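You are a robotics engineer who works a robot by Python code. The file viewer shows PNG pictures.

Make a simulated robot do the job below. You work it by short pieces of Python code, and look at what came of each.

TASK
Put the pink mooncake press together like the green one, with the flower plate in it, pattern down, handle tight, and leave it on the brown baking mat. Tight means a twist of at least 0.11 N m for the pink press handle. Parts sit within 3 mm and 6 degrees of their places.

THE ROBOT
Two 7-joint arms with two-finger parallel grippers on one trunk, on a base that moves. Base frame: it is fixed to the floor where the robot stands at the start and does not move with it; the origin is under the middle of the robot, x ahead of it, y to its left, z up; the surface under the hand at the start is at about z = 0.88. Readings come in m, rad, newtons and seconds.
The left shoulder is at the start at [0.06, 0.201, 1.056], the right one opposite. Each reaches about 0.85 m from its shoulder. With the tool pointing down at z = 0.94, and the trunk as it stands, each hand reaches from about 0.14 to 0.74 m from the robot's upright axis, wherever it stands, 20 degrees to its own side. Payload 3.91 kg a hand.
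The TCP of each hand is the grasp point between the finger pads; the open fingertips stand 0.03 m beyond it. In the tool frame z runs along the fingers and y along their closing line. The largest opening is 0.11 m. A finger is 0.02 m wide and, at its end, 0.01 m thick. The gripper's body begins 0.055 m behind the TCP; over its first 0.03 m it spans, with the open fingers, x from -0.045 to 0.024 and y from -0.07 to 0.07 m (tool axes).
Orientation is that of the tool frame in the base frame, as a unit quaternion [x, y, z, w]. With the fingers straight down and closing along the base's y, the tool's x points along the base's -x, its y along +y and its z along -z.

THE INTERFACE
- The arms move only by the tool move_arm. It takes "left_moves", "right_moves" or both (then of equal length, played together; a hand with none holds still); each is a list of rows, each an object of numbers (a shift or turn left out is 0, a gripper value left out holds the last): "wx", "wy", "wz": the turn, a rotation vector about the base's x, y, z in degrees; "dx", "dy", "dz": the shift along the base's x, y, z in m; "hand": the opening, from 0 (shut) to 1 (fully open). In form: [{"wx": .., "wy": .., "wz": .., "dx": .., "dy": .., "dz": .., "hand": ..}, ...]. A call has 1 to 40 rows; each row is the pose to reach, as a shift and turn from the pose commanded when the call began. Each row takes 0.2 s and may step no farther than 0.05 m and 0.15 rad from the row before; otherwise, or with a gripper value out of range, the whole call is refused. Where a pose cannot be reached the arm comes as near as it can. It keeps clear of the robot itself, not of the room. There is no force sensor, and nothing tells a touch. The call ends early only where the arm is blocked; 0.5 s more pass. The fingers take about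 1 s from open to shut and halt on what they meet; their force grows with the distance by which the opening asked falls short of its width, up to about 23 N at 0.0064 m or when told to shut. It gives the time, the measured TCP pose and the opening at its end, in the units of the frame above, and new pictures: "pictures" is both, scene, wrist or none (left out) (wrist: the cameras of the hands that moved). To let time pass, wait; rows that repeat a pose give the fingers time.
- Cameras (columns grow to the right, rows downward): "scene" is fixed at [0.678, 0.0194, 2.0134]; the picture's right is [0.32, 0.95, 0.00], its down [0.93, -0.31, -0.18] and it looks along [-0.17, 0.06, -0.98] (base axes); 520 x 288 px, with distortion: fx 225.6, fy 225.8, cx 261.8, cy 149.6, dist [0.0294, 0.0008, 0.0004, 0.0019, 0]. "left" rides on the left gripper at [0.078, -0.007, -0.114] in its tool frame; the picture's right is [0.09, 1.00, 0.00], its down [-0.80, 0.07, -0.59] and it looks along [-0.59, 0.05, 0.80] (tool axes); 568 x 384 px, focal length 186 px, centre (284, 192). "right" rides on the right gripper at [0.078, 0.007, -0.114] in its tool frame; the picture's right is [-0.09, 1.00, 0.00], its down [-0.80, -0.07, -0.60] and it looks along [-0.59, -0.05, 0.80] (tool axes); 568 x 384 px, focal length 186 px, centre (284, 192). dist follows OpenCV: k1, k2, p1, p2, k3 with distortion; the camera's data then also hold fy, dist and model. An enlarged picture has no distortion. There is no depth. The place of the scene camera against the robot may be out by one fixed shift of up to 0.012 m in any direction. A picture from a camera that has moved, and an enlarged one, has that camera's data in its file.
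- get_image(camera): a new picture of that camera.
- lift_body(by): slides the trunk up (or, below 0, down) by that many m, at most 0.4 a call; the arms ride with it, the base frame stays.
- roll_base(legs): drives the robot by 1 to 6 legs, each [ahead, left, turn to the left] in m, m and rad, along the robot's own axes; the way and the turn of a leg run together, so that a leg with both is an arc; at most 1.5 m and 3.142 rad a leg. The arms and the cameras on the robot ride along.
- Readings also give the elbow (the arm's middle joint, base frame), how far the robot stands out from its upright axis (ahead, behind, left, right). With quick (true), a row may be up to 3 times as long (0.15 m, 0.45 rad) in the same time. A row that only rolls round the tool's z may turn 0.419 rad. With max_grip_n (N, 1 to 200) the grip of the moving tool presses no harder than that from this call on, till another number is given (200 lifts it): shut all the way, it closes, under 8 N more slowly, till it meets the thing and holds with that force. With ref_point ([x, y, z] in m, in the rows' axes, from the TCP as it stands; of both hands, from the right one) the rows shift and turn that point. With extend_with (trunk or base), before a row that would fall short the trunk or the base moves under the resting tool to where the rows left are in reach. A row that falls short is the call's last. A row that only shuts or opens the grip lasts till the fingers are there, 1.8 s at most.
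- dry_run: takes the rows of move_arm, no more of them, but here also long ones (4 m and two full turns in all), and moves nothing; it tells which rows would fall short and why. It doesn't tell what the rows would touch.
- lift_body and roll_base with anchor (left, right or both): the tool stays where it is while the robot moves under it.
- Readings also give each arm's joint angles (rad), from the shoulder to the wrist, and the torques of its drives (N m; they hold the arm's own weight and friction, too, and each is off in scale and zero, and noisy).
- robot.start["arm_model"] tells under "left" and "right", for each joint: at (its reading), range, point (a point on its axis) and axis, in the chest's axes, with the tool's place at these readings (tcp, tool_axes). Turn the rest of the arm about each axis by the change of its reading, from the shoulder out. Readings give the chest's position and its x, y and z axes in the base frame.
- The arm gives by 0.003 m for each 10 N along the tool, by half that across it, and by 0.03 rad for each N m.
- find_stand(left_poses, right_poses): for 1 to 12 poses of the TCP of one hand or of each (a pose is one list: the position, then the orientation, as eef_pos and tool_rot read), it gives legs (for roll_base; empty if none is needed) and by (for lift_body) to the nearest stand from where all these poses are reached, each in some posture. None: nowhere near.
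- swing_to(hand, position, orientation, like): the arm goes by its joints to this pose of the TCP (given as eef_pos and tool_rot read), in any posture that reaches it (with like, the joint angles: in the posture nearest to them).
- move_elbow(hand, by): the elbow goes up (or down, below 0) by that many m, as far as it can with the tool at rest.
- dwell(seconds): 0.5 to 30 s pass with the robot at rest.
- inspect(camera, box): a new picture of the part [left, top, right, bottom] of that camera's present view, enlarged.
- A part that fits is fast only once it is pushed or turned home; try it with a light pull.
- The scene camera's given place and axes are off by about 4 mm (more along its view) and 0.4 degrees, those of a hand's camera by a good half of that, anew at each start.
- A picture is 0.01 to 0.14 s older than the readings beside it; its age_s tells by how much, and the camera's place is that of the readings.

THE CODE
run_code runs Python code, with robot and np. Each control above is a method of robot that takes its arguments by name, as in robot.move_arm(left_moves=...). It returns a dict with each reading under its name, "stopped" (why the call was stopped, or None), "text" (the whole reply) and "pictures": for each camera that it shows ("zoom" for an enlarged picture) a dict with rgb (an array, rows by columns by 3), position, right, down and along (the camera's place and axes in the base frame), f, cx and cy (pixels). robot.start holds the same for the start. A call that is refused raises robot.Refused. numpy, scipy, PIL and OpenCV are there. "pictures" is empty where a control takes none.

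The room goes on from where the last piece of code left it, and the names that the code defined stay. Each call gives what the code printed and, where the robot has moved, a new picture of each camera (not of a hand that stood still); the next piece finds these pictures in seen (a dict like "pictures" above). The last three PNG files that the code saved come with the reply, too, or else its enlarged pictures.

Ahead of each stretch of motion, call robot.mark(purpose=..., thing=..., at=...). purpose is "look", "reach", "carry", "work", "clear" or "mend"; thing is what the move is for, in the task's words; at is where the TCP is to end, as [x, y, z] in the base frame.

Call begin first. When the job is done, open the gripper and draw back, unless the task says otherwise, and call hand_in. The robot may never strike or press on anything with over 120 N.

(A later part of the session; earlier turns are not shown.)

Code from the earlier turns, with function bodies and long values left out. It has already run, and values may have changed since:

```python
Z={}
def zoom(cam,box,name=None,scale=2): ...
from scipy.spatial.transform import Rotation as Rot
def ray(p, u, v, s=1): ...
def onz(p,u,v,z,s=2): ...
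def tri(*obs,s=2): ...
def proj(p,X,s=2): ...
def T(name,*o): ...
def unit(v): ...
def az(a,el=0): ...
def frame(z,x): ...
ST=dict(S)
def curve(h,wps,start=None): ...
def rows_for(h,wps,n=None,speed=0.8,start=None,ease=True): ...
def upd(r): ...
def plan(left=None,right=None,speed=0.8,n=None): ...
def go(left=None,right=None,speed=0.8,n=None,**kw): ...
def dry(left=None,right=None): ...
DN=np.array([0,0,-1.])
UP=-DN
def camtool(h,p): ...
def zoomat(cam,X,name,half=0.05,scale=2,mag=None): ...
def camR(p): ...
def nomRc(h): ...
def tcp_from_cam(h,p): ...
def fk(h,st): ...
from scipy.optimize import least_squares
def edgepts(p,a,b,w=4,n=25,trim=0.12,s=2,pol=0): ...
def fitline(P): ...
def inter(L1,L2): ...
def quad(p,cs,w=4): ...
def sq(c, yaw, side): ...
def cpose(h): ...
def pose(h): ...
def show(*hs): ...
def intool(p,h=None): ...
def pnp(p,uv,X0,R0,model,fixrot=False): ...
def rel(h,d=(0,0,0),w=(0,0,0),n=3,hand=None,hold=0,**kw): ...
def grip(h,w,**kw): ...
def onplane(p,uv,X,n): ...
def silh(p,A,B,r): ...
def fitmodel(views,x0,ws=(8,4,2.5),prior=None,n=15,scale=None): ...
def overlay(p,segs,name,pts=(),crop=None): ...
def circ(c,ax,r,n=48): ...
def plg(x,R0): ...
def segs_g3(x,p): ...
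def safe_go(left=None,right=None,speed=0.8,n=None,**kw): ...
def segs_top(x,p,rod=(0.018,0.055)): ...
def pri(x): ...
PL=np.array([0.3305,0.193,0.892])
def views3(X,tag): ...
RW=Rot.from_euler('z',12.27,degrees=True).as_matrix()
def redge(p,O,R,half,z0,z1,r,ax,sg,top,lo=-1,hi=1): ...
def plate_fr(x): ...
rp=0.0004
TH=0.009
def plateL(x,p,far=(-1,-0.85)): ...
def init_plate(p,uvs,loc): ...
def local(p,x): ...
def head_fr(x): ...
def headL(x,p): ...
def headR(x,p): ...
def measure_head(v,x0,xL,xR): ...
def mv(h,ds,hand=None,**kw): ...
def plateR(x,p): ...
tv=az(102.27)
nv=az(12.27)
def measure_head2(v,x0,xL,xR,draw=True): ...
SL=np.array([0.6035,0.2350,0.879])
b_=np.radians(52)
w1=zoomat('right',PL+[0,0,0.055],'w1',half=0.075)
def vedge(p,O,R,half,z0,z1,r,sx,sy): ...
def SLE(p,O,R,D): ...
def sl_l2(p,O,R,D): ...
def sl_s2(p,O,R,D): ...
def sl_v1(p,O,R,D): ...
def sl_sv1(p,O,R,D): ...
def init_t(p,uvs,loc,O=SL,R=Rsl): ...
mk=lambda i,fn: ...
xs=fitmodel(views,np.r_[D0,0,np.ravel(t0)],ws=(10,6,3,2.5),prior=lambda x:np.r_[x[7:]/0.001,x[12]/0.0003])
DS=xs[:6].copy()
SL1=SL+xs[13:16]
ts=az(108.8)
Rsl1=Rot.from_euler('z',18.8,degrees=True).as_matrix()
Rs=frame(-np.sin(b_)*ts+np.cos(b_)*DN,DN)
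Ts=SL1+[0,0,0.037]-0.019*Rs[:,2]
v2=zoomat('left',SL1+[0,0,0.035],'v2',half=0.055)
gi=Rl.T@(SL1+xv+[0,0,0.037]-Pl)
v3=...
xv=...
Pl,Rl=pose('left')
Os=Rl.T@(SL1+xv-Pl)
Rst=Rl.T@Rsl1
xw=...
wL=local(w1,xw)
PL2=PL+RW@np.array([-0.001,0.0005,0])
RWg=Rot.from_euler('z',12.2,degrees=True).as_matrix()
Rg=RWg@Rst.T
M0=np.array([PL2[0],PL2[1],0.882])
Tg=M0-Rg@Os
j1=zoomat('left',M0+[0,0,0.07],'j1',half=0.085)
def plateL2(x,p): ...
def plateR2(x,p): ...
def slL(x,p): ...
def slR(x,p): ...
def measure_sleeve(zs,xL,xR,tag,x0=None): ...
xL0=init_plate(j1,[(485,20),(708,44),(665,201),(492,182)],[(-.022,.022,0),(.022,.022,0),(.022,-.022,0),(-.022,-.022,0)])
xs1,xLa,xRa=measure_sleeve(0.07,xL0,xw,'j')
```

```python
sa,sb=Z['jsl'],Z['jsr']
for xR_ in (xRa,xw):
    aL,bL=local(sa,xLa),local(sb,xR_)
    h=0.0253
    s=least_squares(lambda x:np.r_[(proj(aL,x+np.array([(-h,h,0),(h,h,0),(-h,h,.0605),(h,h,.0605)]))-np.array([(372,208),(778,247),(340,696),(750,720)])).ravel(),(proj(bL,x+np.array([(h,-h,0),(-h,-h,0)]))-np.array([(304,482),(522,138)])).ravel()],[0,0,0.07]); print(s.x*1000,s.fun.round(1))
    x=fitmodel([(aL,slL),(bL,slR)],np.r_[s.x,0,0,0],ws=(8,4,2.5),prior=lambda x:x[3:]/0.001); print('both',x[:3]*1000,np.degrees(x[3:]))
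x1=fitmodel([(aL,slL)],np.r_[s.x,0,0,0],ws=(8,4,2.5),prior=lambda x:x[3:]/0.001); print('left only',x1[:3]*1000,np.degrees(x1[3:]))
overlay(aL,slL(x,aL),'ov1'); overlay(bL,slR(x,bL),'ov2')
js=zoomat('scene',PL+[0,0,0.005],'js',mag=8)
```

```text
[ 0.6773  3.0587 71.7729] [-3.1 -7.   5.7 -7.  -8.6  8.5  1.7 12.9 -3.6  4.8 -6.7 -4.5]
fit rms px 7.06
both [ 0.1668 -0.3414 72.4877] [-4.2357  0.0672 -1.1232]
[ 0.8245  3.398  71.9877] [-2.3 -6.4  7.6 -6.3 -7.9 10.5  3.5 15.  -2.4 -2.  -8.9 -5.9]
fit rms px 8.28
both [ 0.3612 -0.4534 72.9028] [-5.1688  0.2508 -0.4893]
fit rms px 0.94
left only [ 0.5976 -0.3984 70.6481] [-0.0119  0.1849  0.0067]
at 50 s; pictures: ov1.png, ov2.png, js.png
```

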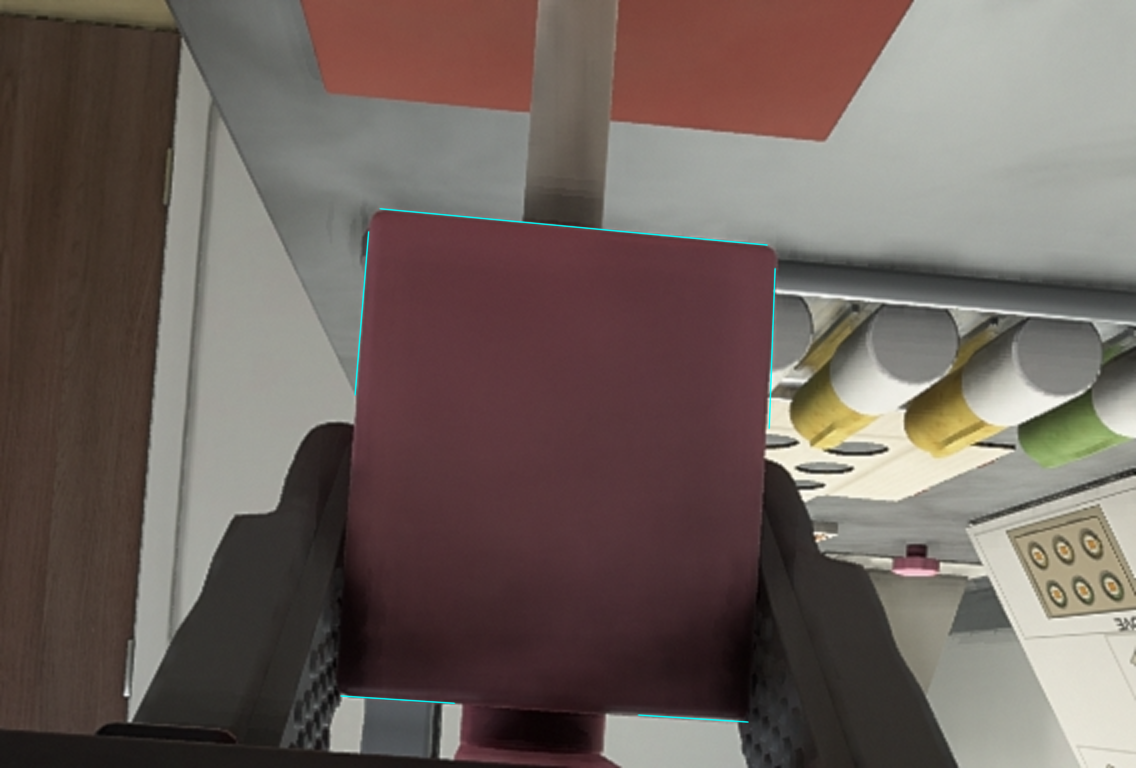

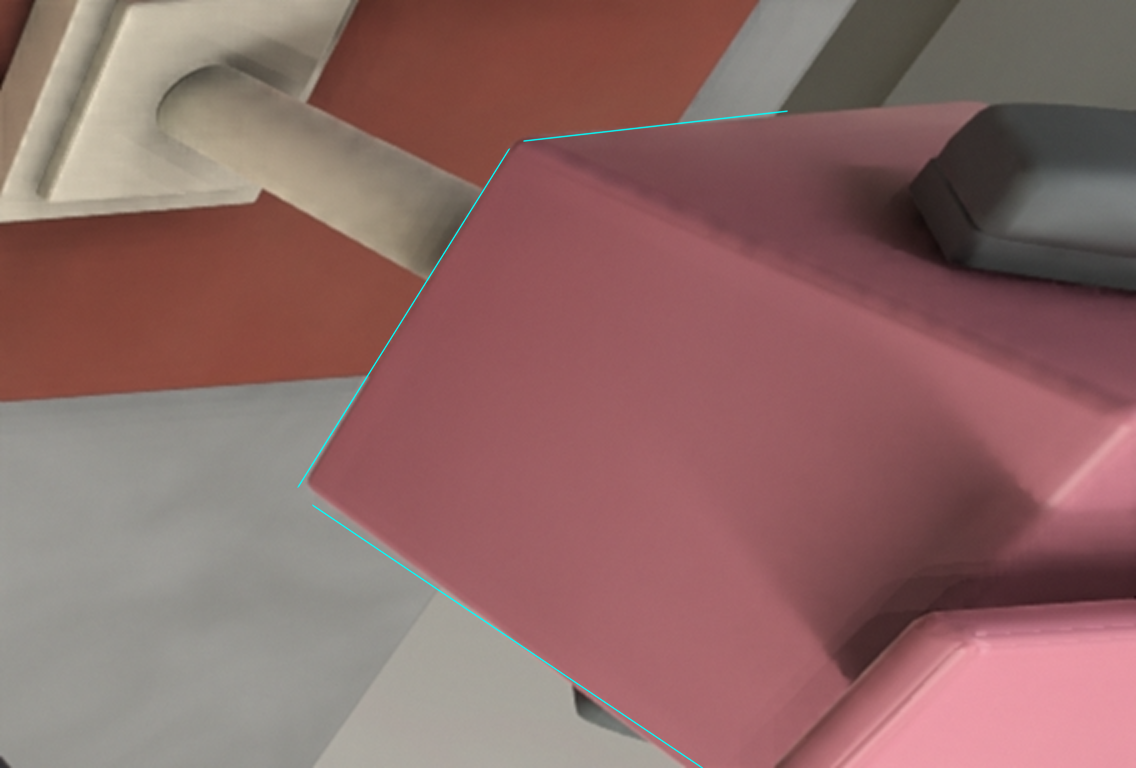

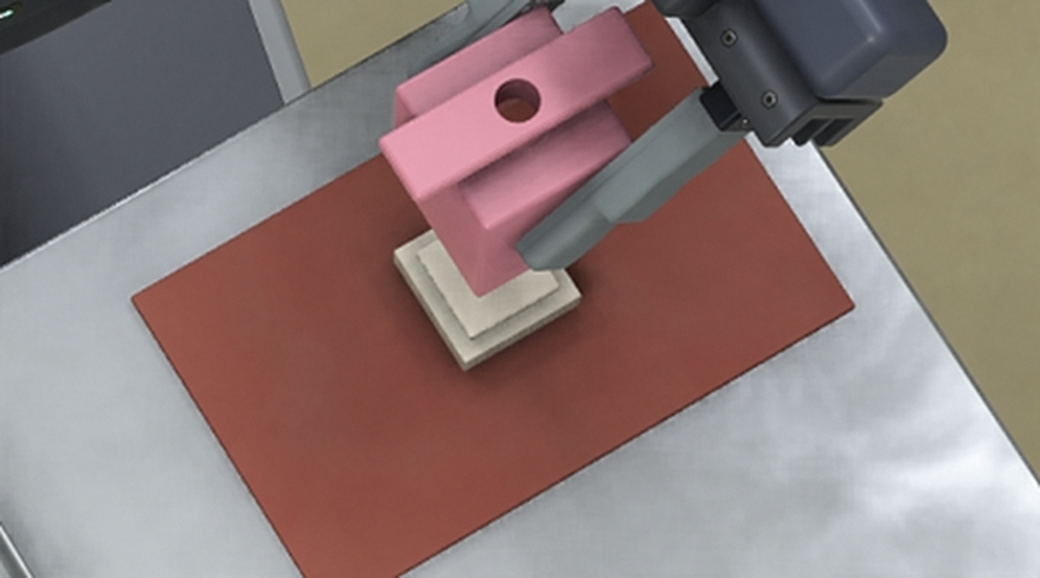

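```python
def boxsegs(O,R,half,z0,z1):
    h=np.broadcast_to(half,2); C=np.array([(1,1),(1,-1),(-1,-1),(-1,1),(1,1)])*h
    S_=[O+np.c_[C,np.full(5,z)]@R.T for z in(z0,z1)]
    return S_+[np.array([S_[0][i],S_[1][i]]) for i in range(4)]
def sleeve_wire(O,R): return boxsegs(O,R,DS[0]/2,0,DS[1])+boxsegs(O,R,(DS[2]/2,DS[3]/2),DS[4],DS[5])+[circ(O+R[:,2]*DS[5],R[:,2],0.0068)]
bL=local(sb,xRa); overlay(bL,sleeve_wire(*head_fr(x1))+boxsegs(np.zeros(3),np.eye(3),0.022,-TH,0),'ov1')
xS=init_plate(js,[(395,251),(464,360),(581,294)],[(-.022,-.022,0),(.022,-.022,0),(.022,.022,0)])
cL=local(js,xS); overlay(cL,sleeve_wire(*head_fr(x1))+boxsegs(np.zeros(3),np.eye(3),0.022,-TH,0),'ov2')
print(sb['position'],Z['jpr']['position'],sb['f'],sb['cx'],sb['cy'],Z['jpr']['f'])
```

```text
init [-0.0137 -0.0021 -0.0047] 1.1220645406677932
[ 0.2665 -0.0365  1.1331] [ 0.2665 -0.0365  1.1331] 752.9 -584.2 252.9 1109.6
at 50 s; pictures: ov1.png, ov2.png
```

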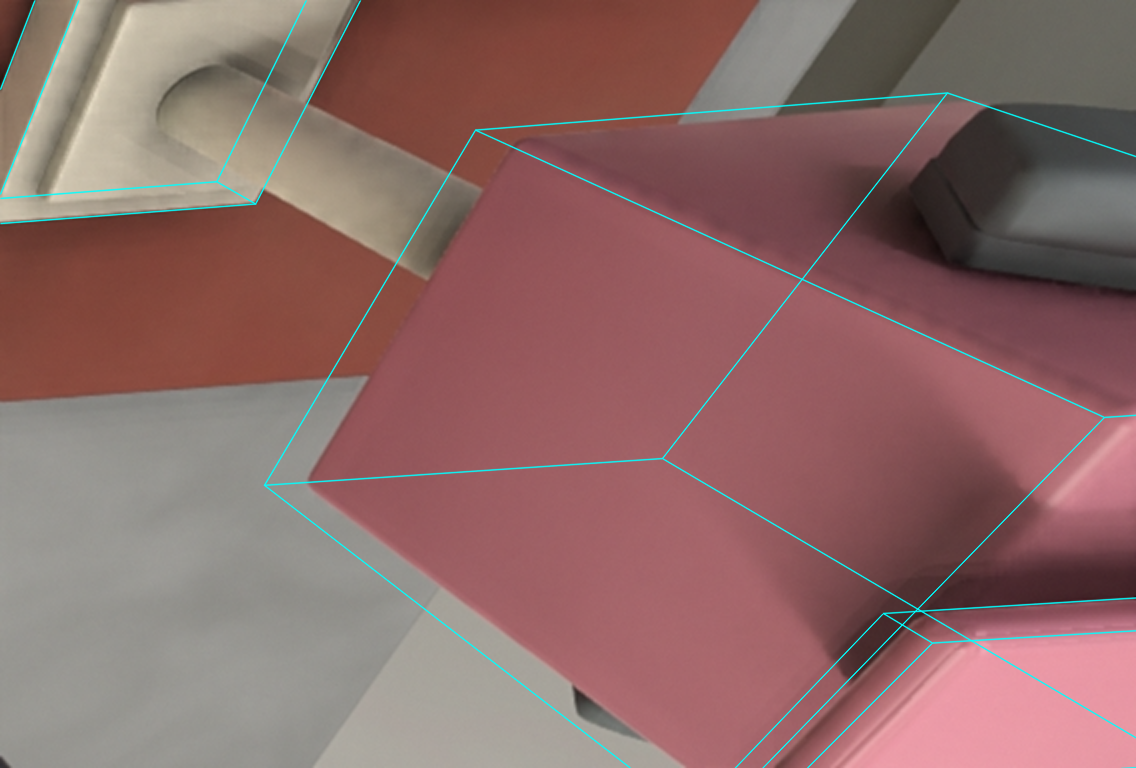

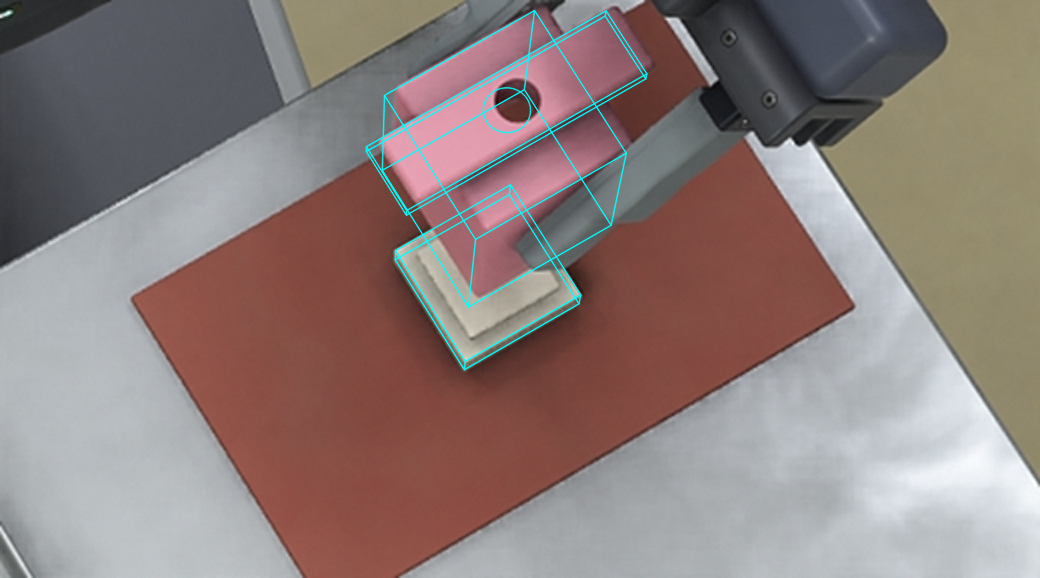

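```python
def DSx(x): return DS*np.array([x[6],x[7],x[6],x[6],x[7],x[7]])
def slL(x,p):
    O,R=head_fr(x); B,F,V=SLE(p,O,R,DSx(x)); return [B(1,1,False),V(-1,1,0.003,0.024),V(1,1,0.003,0.024),B(1,1,True,-1,-0.45),B(1,1,True,0.45,1)]
def slR(x,p):
    O,R=head_fr(x); B,F,V=SLE(p,O,R,DSx(x)); return [B(1,-1,False),B(0,-1,False,-1,0.3),V(1,-1)]
def slS(x,p):
    O,R=head_fr(x); B,F,V=SLE(p,O,R,DSx(x)); return [B(1,-1,False,-0.3,1),B(0,1,False,-1,-0.4),B(0,-1,True,-0.9,0.9),F(1,-1,False),F(1,1,True),F(0,1,False,0.6,1),B(1,1,True,0.5,1)]
def plateS(x,p):
    O,R=plate_fr(x); E=lambda *a:redge(p,O,R,0.022,-TH,0,rp,*a); return [E(1,-1,False),E(0,1,False),E(0,-1,True,-1,-0.4),E(1,1,True,0.3,1)]
xS=fitmodel([(js,plateS)],np.r_[xS[:3]-np.array([-0.0014,-0.0017,-0.0047]),0],ws=(6,3,2.5),prior=lambda x:np.r_[x[2]/1e-4,x[3]/1e-3]); print(xS); cL=local(js,xS)
aL,bL=local(sa,xLa),local(sb,xRa)
pr=lambda x:np.r_[x[3:6]/0.002,(x[6:8]-1)/0.02]
x=fitmodel([(aL,slL),(bL,slR)],np.r_[0.0006,0.003,0.0715,0,0,0,0.975,0.975],ws=(10,6,3,2.5),prior=pr); print('hands',x[:3]*1000,np.degrees(x[3:6]),DSx(x)*1000)
x3=fitmodel([(aL,slL),(bL,slR),(cL,slS)],x,ws=(6,3,2.5),prior=pr); print('all',x3[:3]*1000,np.degrees(x3[3:6]),DSx(x3)*1000)
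overlay(aL,slL(x3,aL),'ov0'); overlay(bL,slR(x3,bL),'ov1'); overlay(cL,slS(x3,cL)+[circ(head_fr(x3)[0]+head_fr(x3)[1][:,2]*DSx(x3)[5],UP,0.0068)],'ov2')
```

```text
fit rms px 2.1
[-0.0134 -0.0022 -0.      0.0001]
fit rms px 1.07
hands [ 0.3512  2.5422 71.7792] [ 0.0883  0.2364 -0.2394] [50.3224 59.23   22.0573 79.4933 66.1461 69.8684]
fit rms px 1.32
all [ 0.4419  2.6253 71.6822] [ 0.4059  0.1683 -0.0388] [50.335  59.2145 22.0629 79.5132 66.1287 69.85  ]
at 50 s; pictures: ov0.png, ov1.png, ov2.png
```

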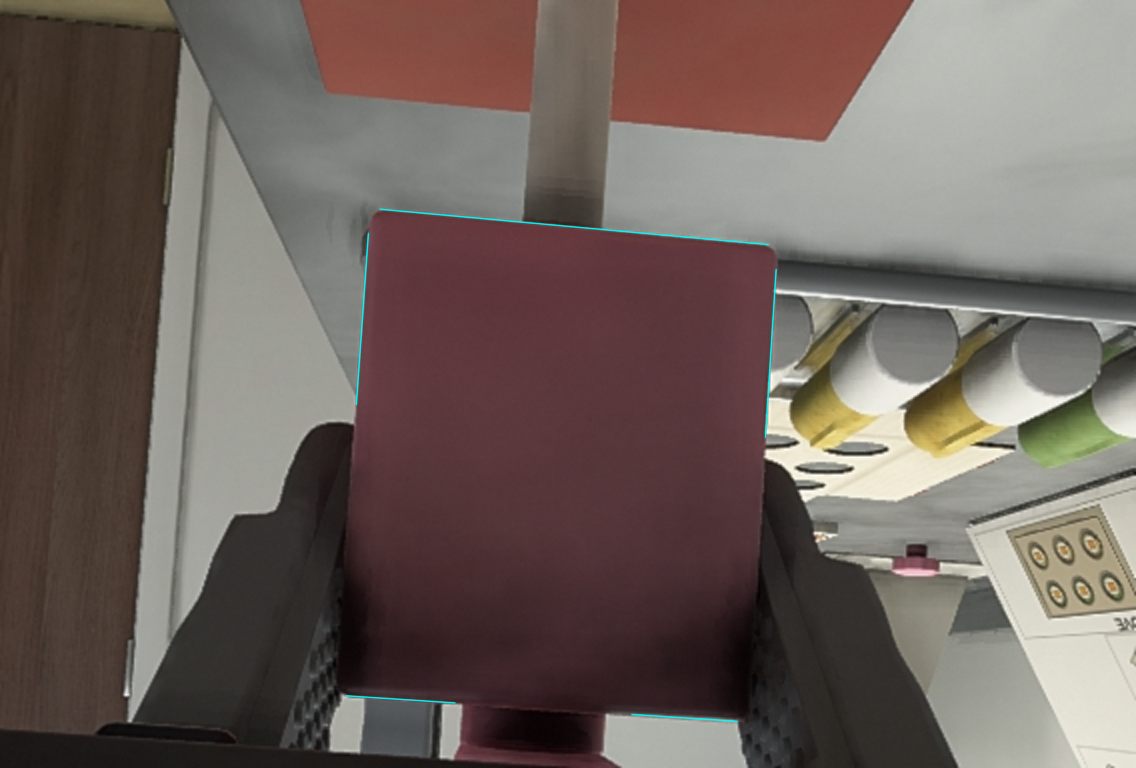

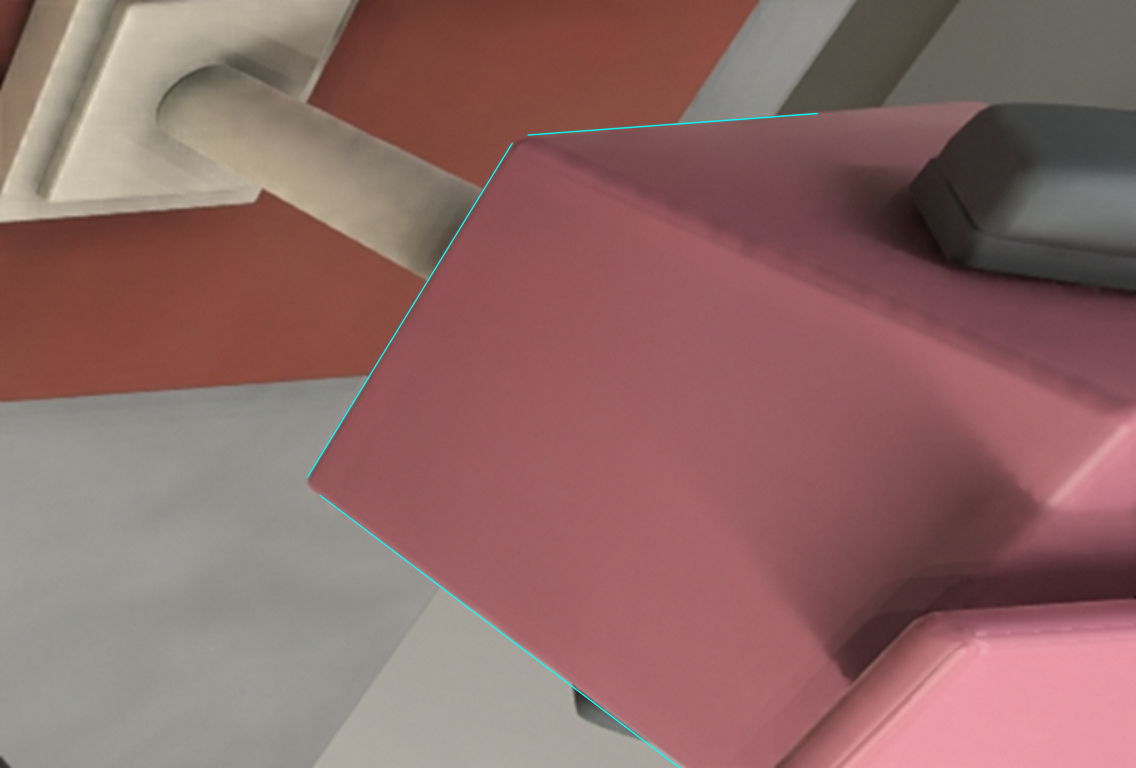

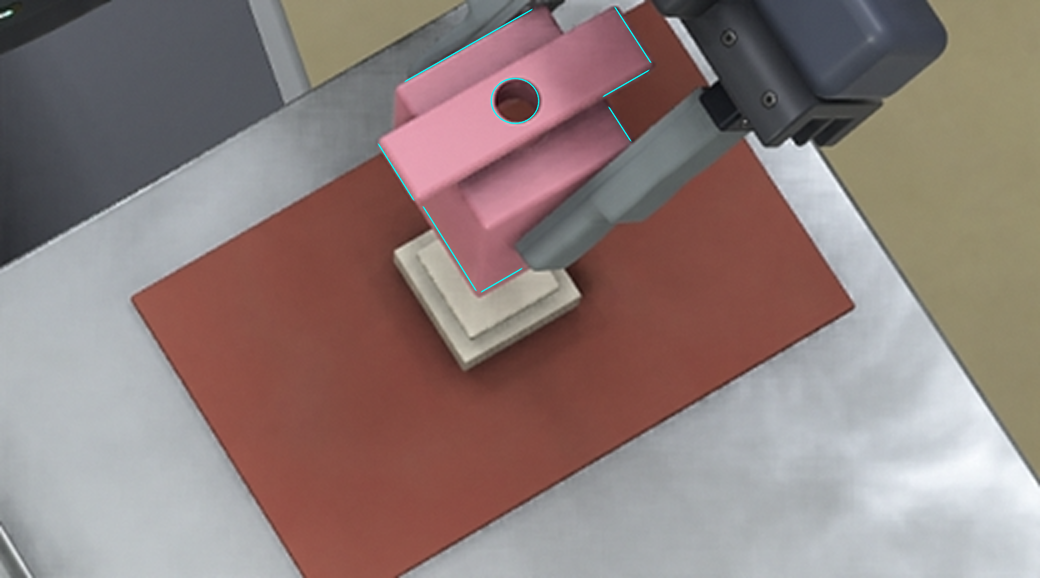

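```python
c_=RW@np.array([-0.0005,-0.0024,0])
mv('left',[c_*0.7+[0,0,-0.003]]+[c_+[0,0,-z/1000] for z in (9,16,21,25,29,34,41,48,52)]); show('left')
def measure_sleeve(zs,xL,xR,tag,x0,farR=None):
    a=zoomat('left',PL+0.025*tv+[0,0,zs/2+0.018],tag+'l',half=0.052+zs/2.5); b=zoomat('right',PL+[0,0,zs/2+0.025],tag+'r',half=0.055); c=zoomat('scene',PL+[0,0,0.04],tag+'s',mag=8)
    return a,b,c
k2=measure_sleeve(0.02,xLa,xRa,'k2',None)
```

```text
left [0.3254 0.2065 0.959 ] z [ 0.1701 -0.7667 -0.6191] x [-0.1286  0.6056 -0.7853] w 0.0506 
   read-cam [-0.3644  0.945  -0.4093] fk-cam [-1.6882  0.1411 -0.3201] 
   q [1.157, 0.286, 0.679, 2.244, 0.52, 0.841, -2.265] tq [-2.8, -10.19, 2.5, -2.06, 0.5, 0.6, 0.02]
at 52 s; pictures: scene, left, k2l.png, k2r.png, k2s.png
```

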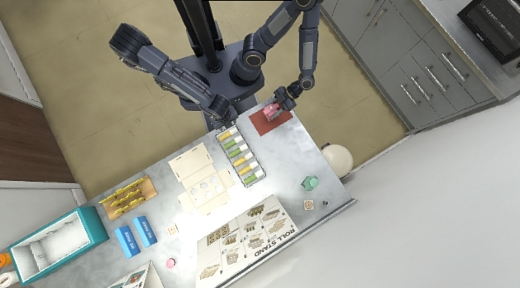

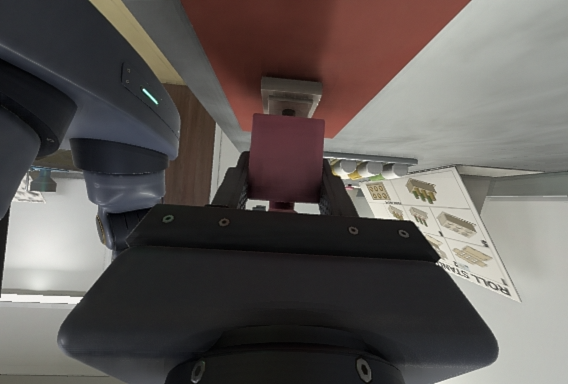

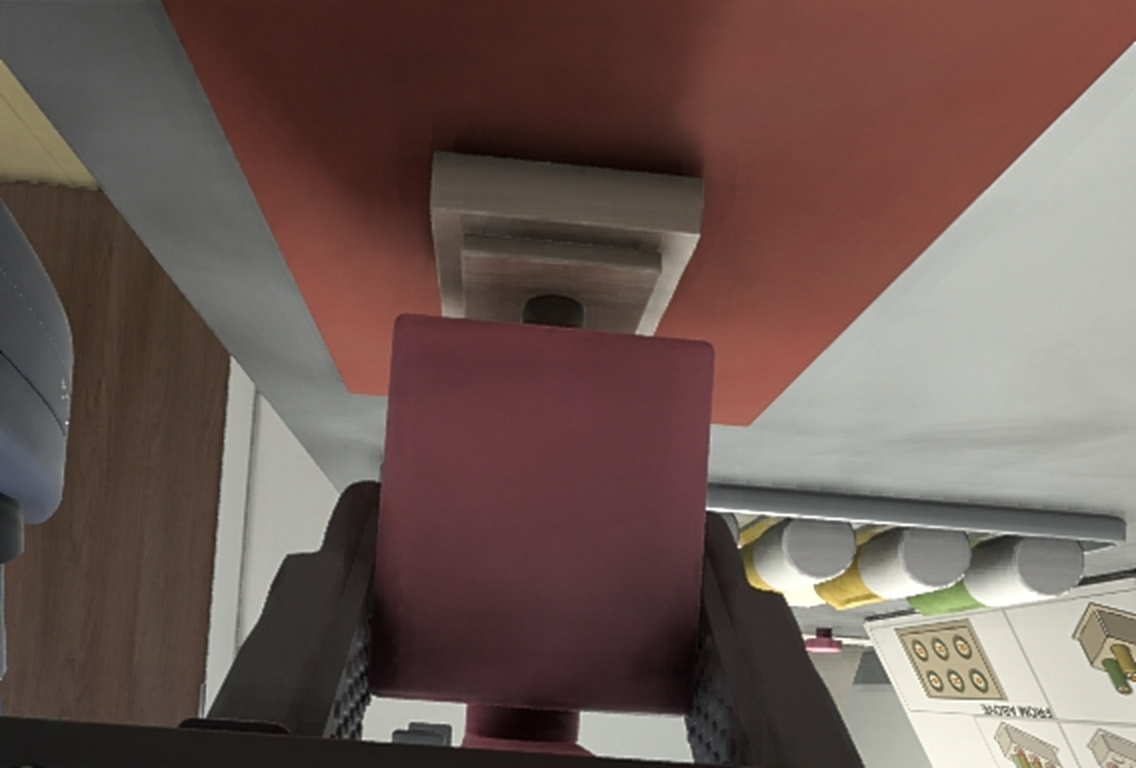

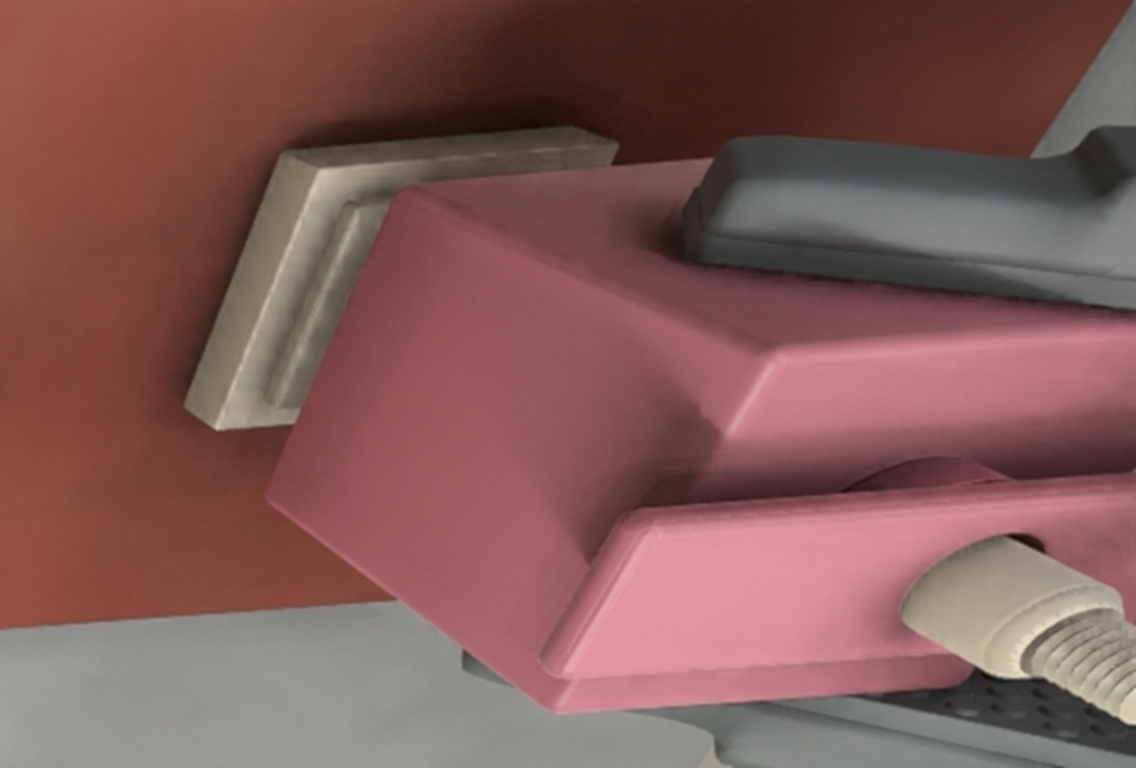

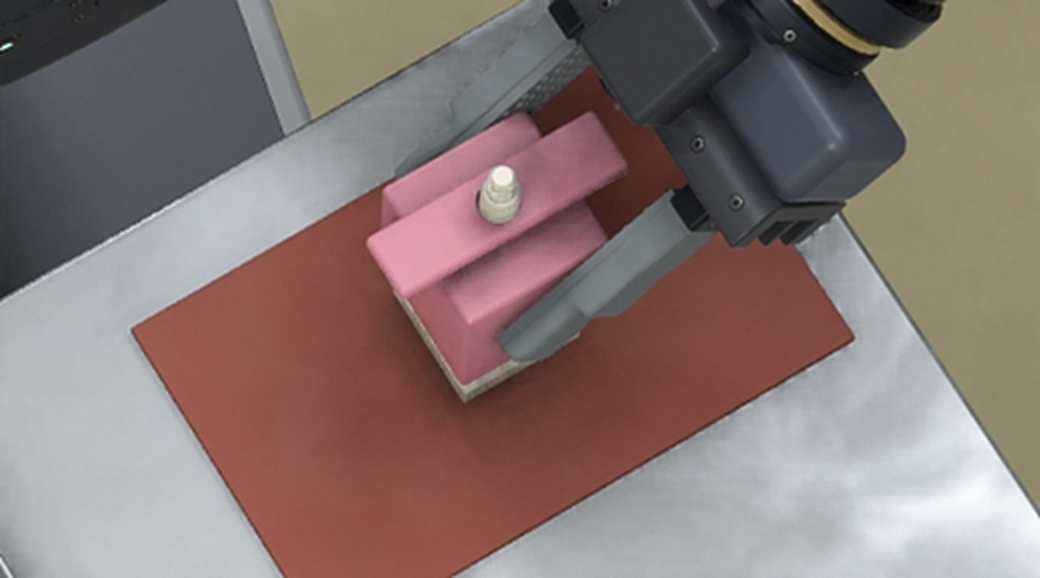

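```python
a,b,c=k2
def plateL3(x,p):
    O,R=plate_fr(x); E=lambda *a:redge(p,O,R,0.022,-TH,0,rp,*a); V=lambda sx:vedge(p,O,R,0.022,-TH+0.0005,-0.0005,rp,sx,1)
    return [E(1,1,False),E(0,1,True,-0.5,1),E(0,-1,True,-0.5,1),V(1),V(-1)]
def plateR3(x,p):
    O,R=plate_fr(x); E=lambda *a:redge(p,O,R,0.022,-TH,0,rp,*a)
    return [E(1,-1,False),E(0,-1,False),E(0,1,True,-1,-0.55),E(1,1,True,-1,-0.85)]
def slR(x,p):
    O,R=head_fr(x); B,F,V=SLE(p,O,R,DSx(x)); return [B(1,-1,False),B(0,-1,False,-1,0.8),V(1,-1),B(0,1,True,-1,0.2)]
xL0=init_plate(a,[(434,152),(704,179),(700,236),(430,209)],[(-.022,.022,-TH),(.022,.022,-TH),(.022,.022,0),(-.022,.022,0)])
xLb=fitmodel([(a,plateL3)],xL0,ws=(6,3,2.5),prior=lambda x:np.r_[x[3]/0.002]); xRb=fitmodel([(b,plateR3)],xRa,ws=(6,3,2.5)); print(xLb*1000,xRb*1000,xRa*1000)
aL,bL=local(a,xLb),local(b,xRb)
pr=lambda x:np.r_[x[3:6]/0.004,(x[6:8]-x3[6:8])/0.005]
x4=fitmodel([(aL,slL),(bL,slR)],np.r_[0,0,0.019,0,0,0,x3[6:]],ws=(16,10,6,3,2.5),prior=pr); print('hands',x4[:3]*1000,np.degrees(x4[3:6]),DSx(x4)*1000)
pw=boxsegs(np.zeros(3),np.eye(3),0.022,-TH,0)
overlay(aL,slL(x4,aL)+pw,'ov0'); overlay(bL,slR(x4,bL)+pw,'ov1')
```

```text
init [-0.0016 -0.0002  0.0001] 1.9659956847121407
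fit rms px 0.76
fit rms px 0.18
[-1.6819  1.0339  0.3845 -0.0126] [-1.0334 -1.2669  3.678  -0.1085] [-0.8581 -0.7943  3.4618  0.8254]
fit rms px 0.67
hands [-0.7022  0.2086 18.5856] [ 0.4158 -0.087   0.0112] [50.4014 59.3649 22.092  79.6181 66.2967 70.0275]
at 52 s; pictures: ov0.png, ov1.png
```

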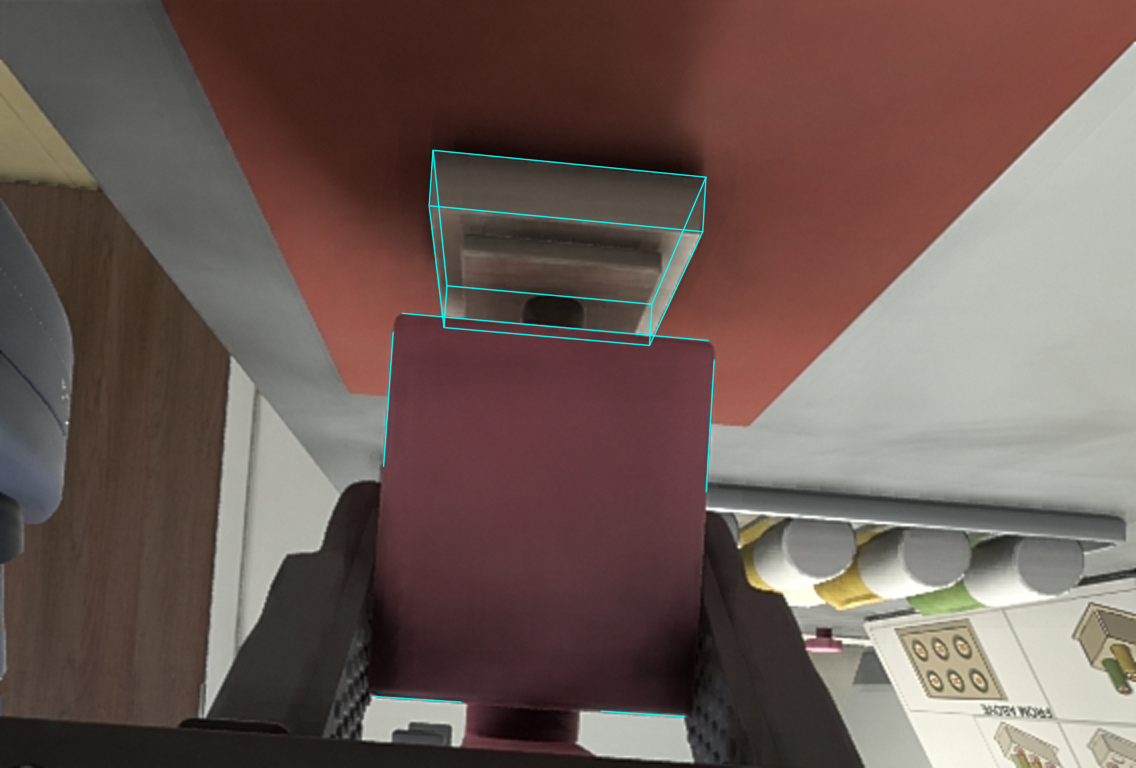

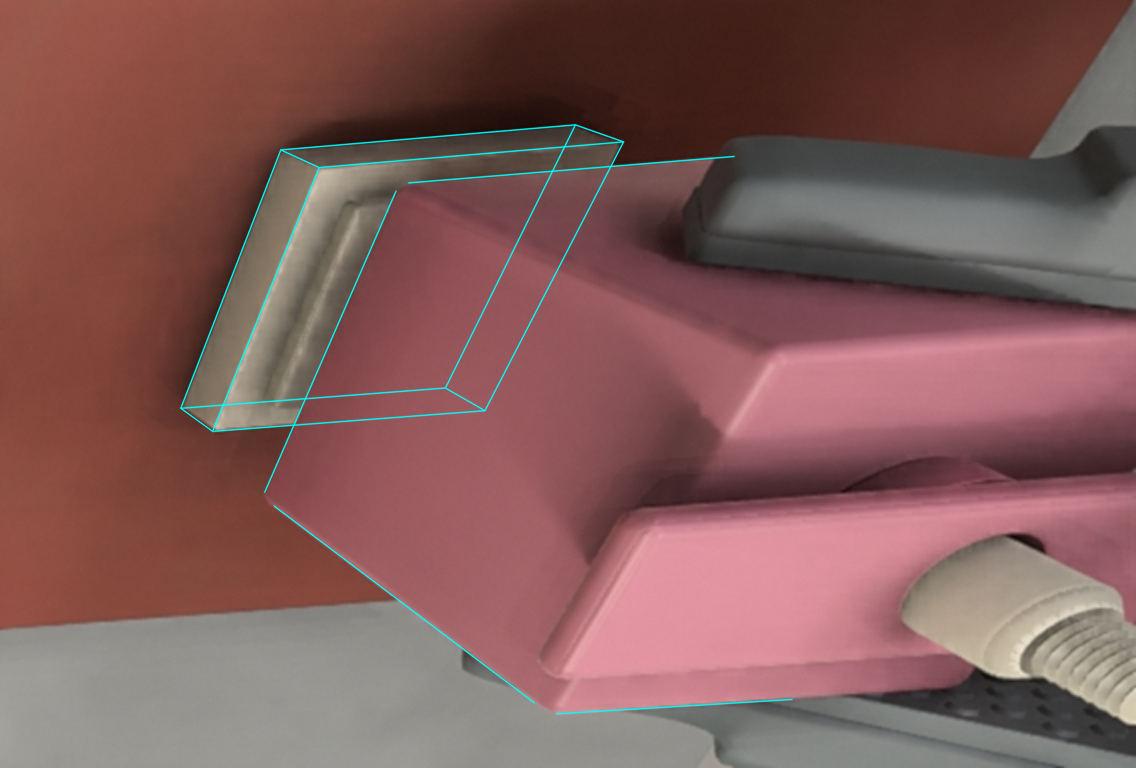

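```python
c_=np.r_[0.0006*nv,-0.33*nv]
mv('left',[c_+[0,0,-z/1000,0,0,0] for z in (3,9,14,17,19.5,21.5)]); show('left')
k3=measure_sleeve(0.0,None,None,'k3',None)
```

```text
left [0.3252 0.2065 0.9399] z [ 0.1757 -0.7737 -0.6087] x [-0.1246  0.5959 -0.7933] w 0.0506 
   read-cam [ 1.2198  0.774  -0.7449] fk-cam [-0.7076  0.3681 -0.8537] 
   q [1.155, 0.367, 0.658, 2.246, 0.499, 0.784, -2.302] tq [-2.1, -9.83, 2.44, -1.57, 0.41, 0.61, -0.05]
at 54 s; pictures: scene, left, k3l.png, k3r.png, k3s.png
```

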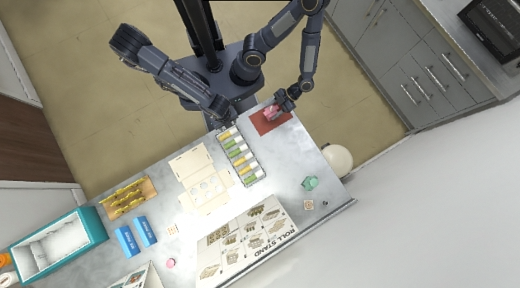

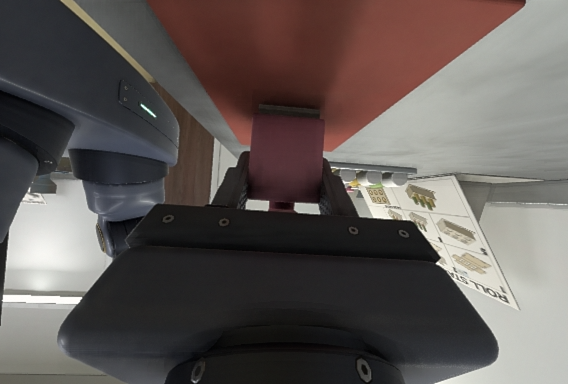

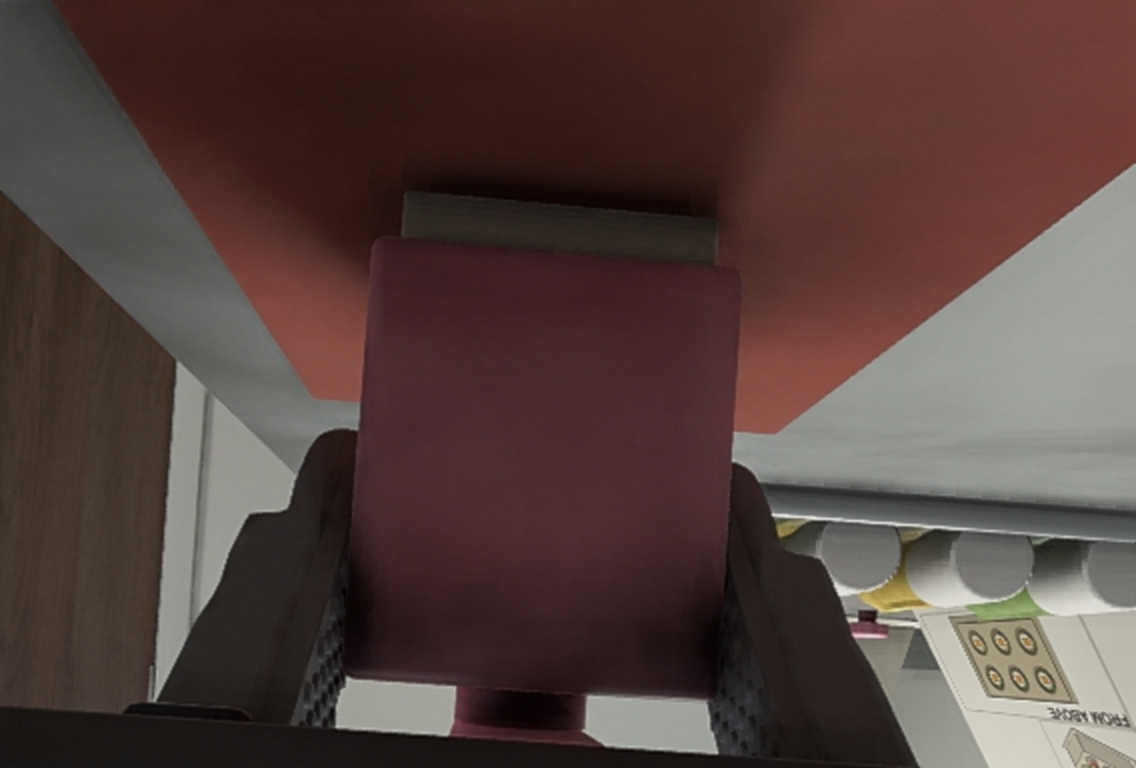

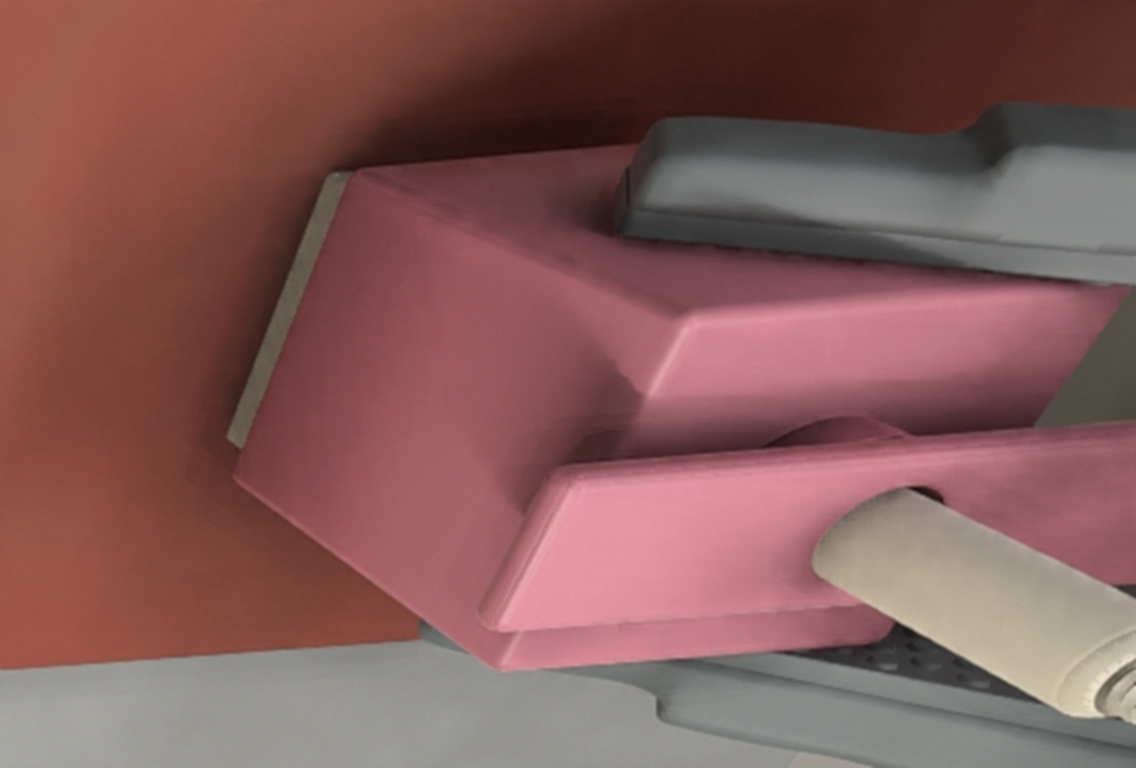

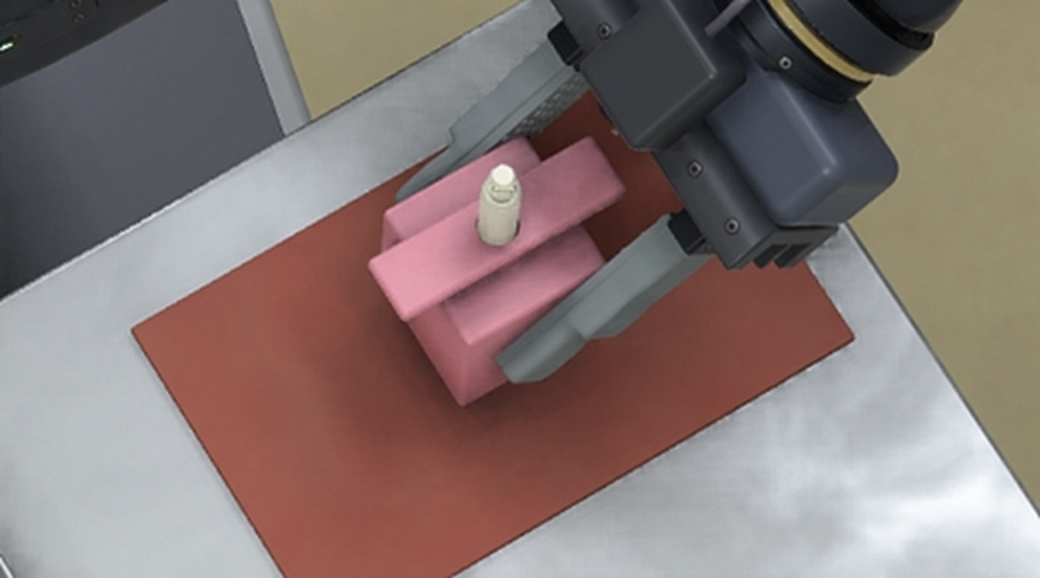

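```python
mv('left',[[0,0,-0.002],[0,0,-0.004]]); tq=ST['left_joint torques']; print(tq,pose('left')[0])
if tq[5]>0.2:
    mv('left',[[0,0,-0.003],[0,0,-0.0055]]); show('left')
k4=measure_sleeve(-0.008,None,None,'k4',None)
```

```text
[-2.8, -10.84, 2.65, -1.5, 0.52, 0.58, 0.01] [0.3273 0.2073 0.9351]
left [0.3257 0.2077 0.9302] z [ 0.1737 -0.7743 -0.6085] x [-0.1278  0.595  -0.7935] w 0.0506 
   read-cam [ 1.9947 -0.2327 -0.1493] fk-cam [-0.2479 -1.0225  0.0083] 
   q [1.147, 0.403, 0.646, 2.243, 0.485, 0.756, -2.306] tq [-2.24, -9.2, 0.95, -1.18, -0.39, -0.06, -0.06]
at 55 s; pictures: scene, left, k4l.png, k4r.png, k4s.png
```

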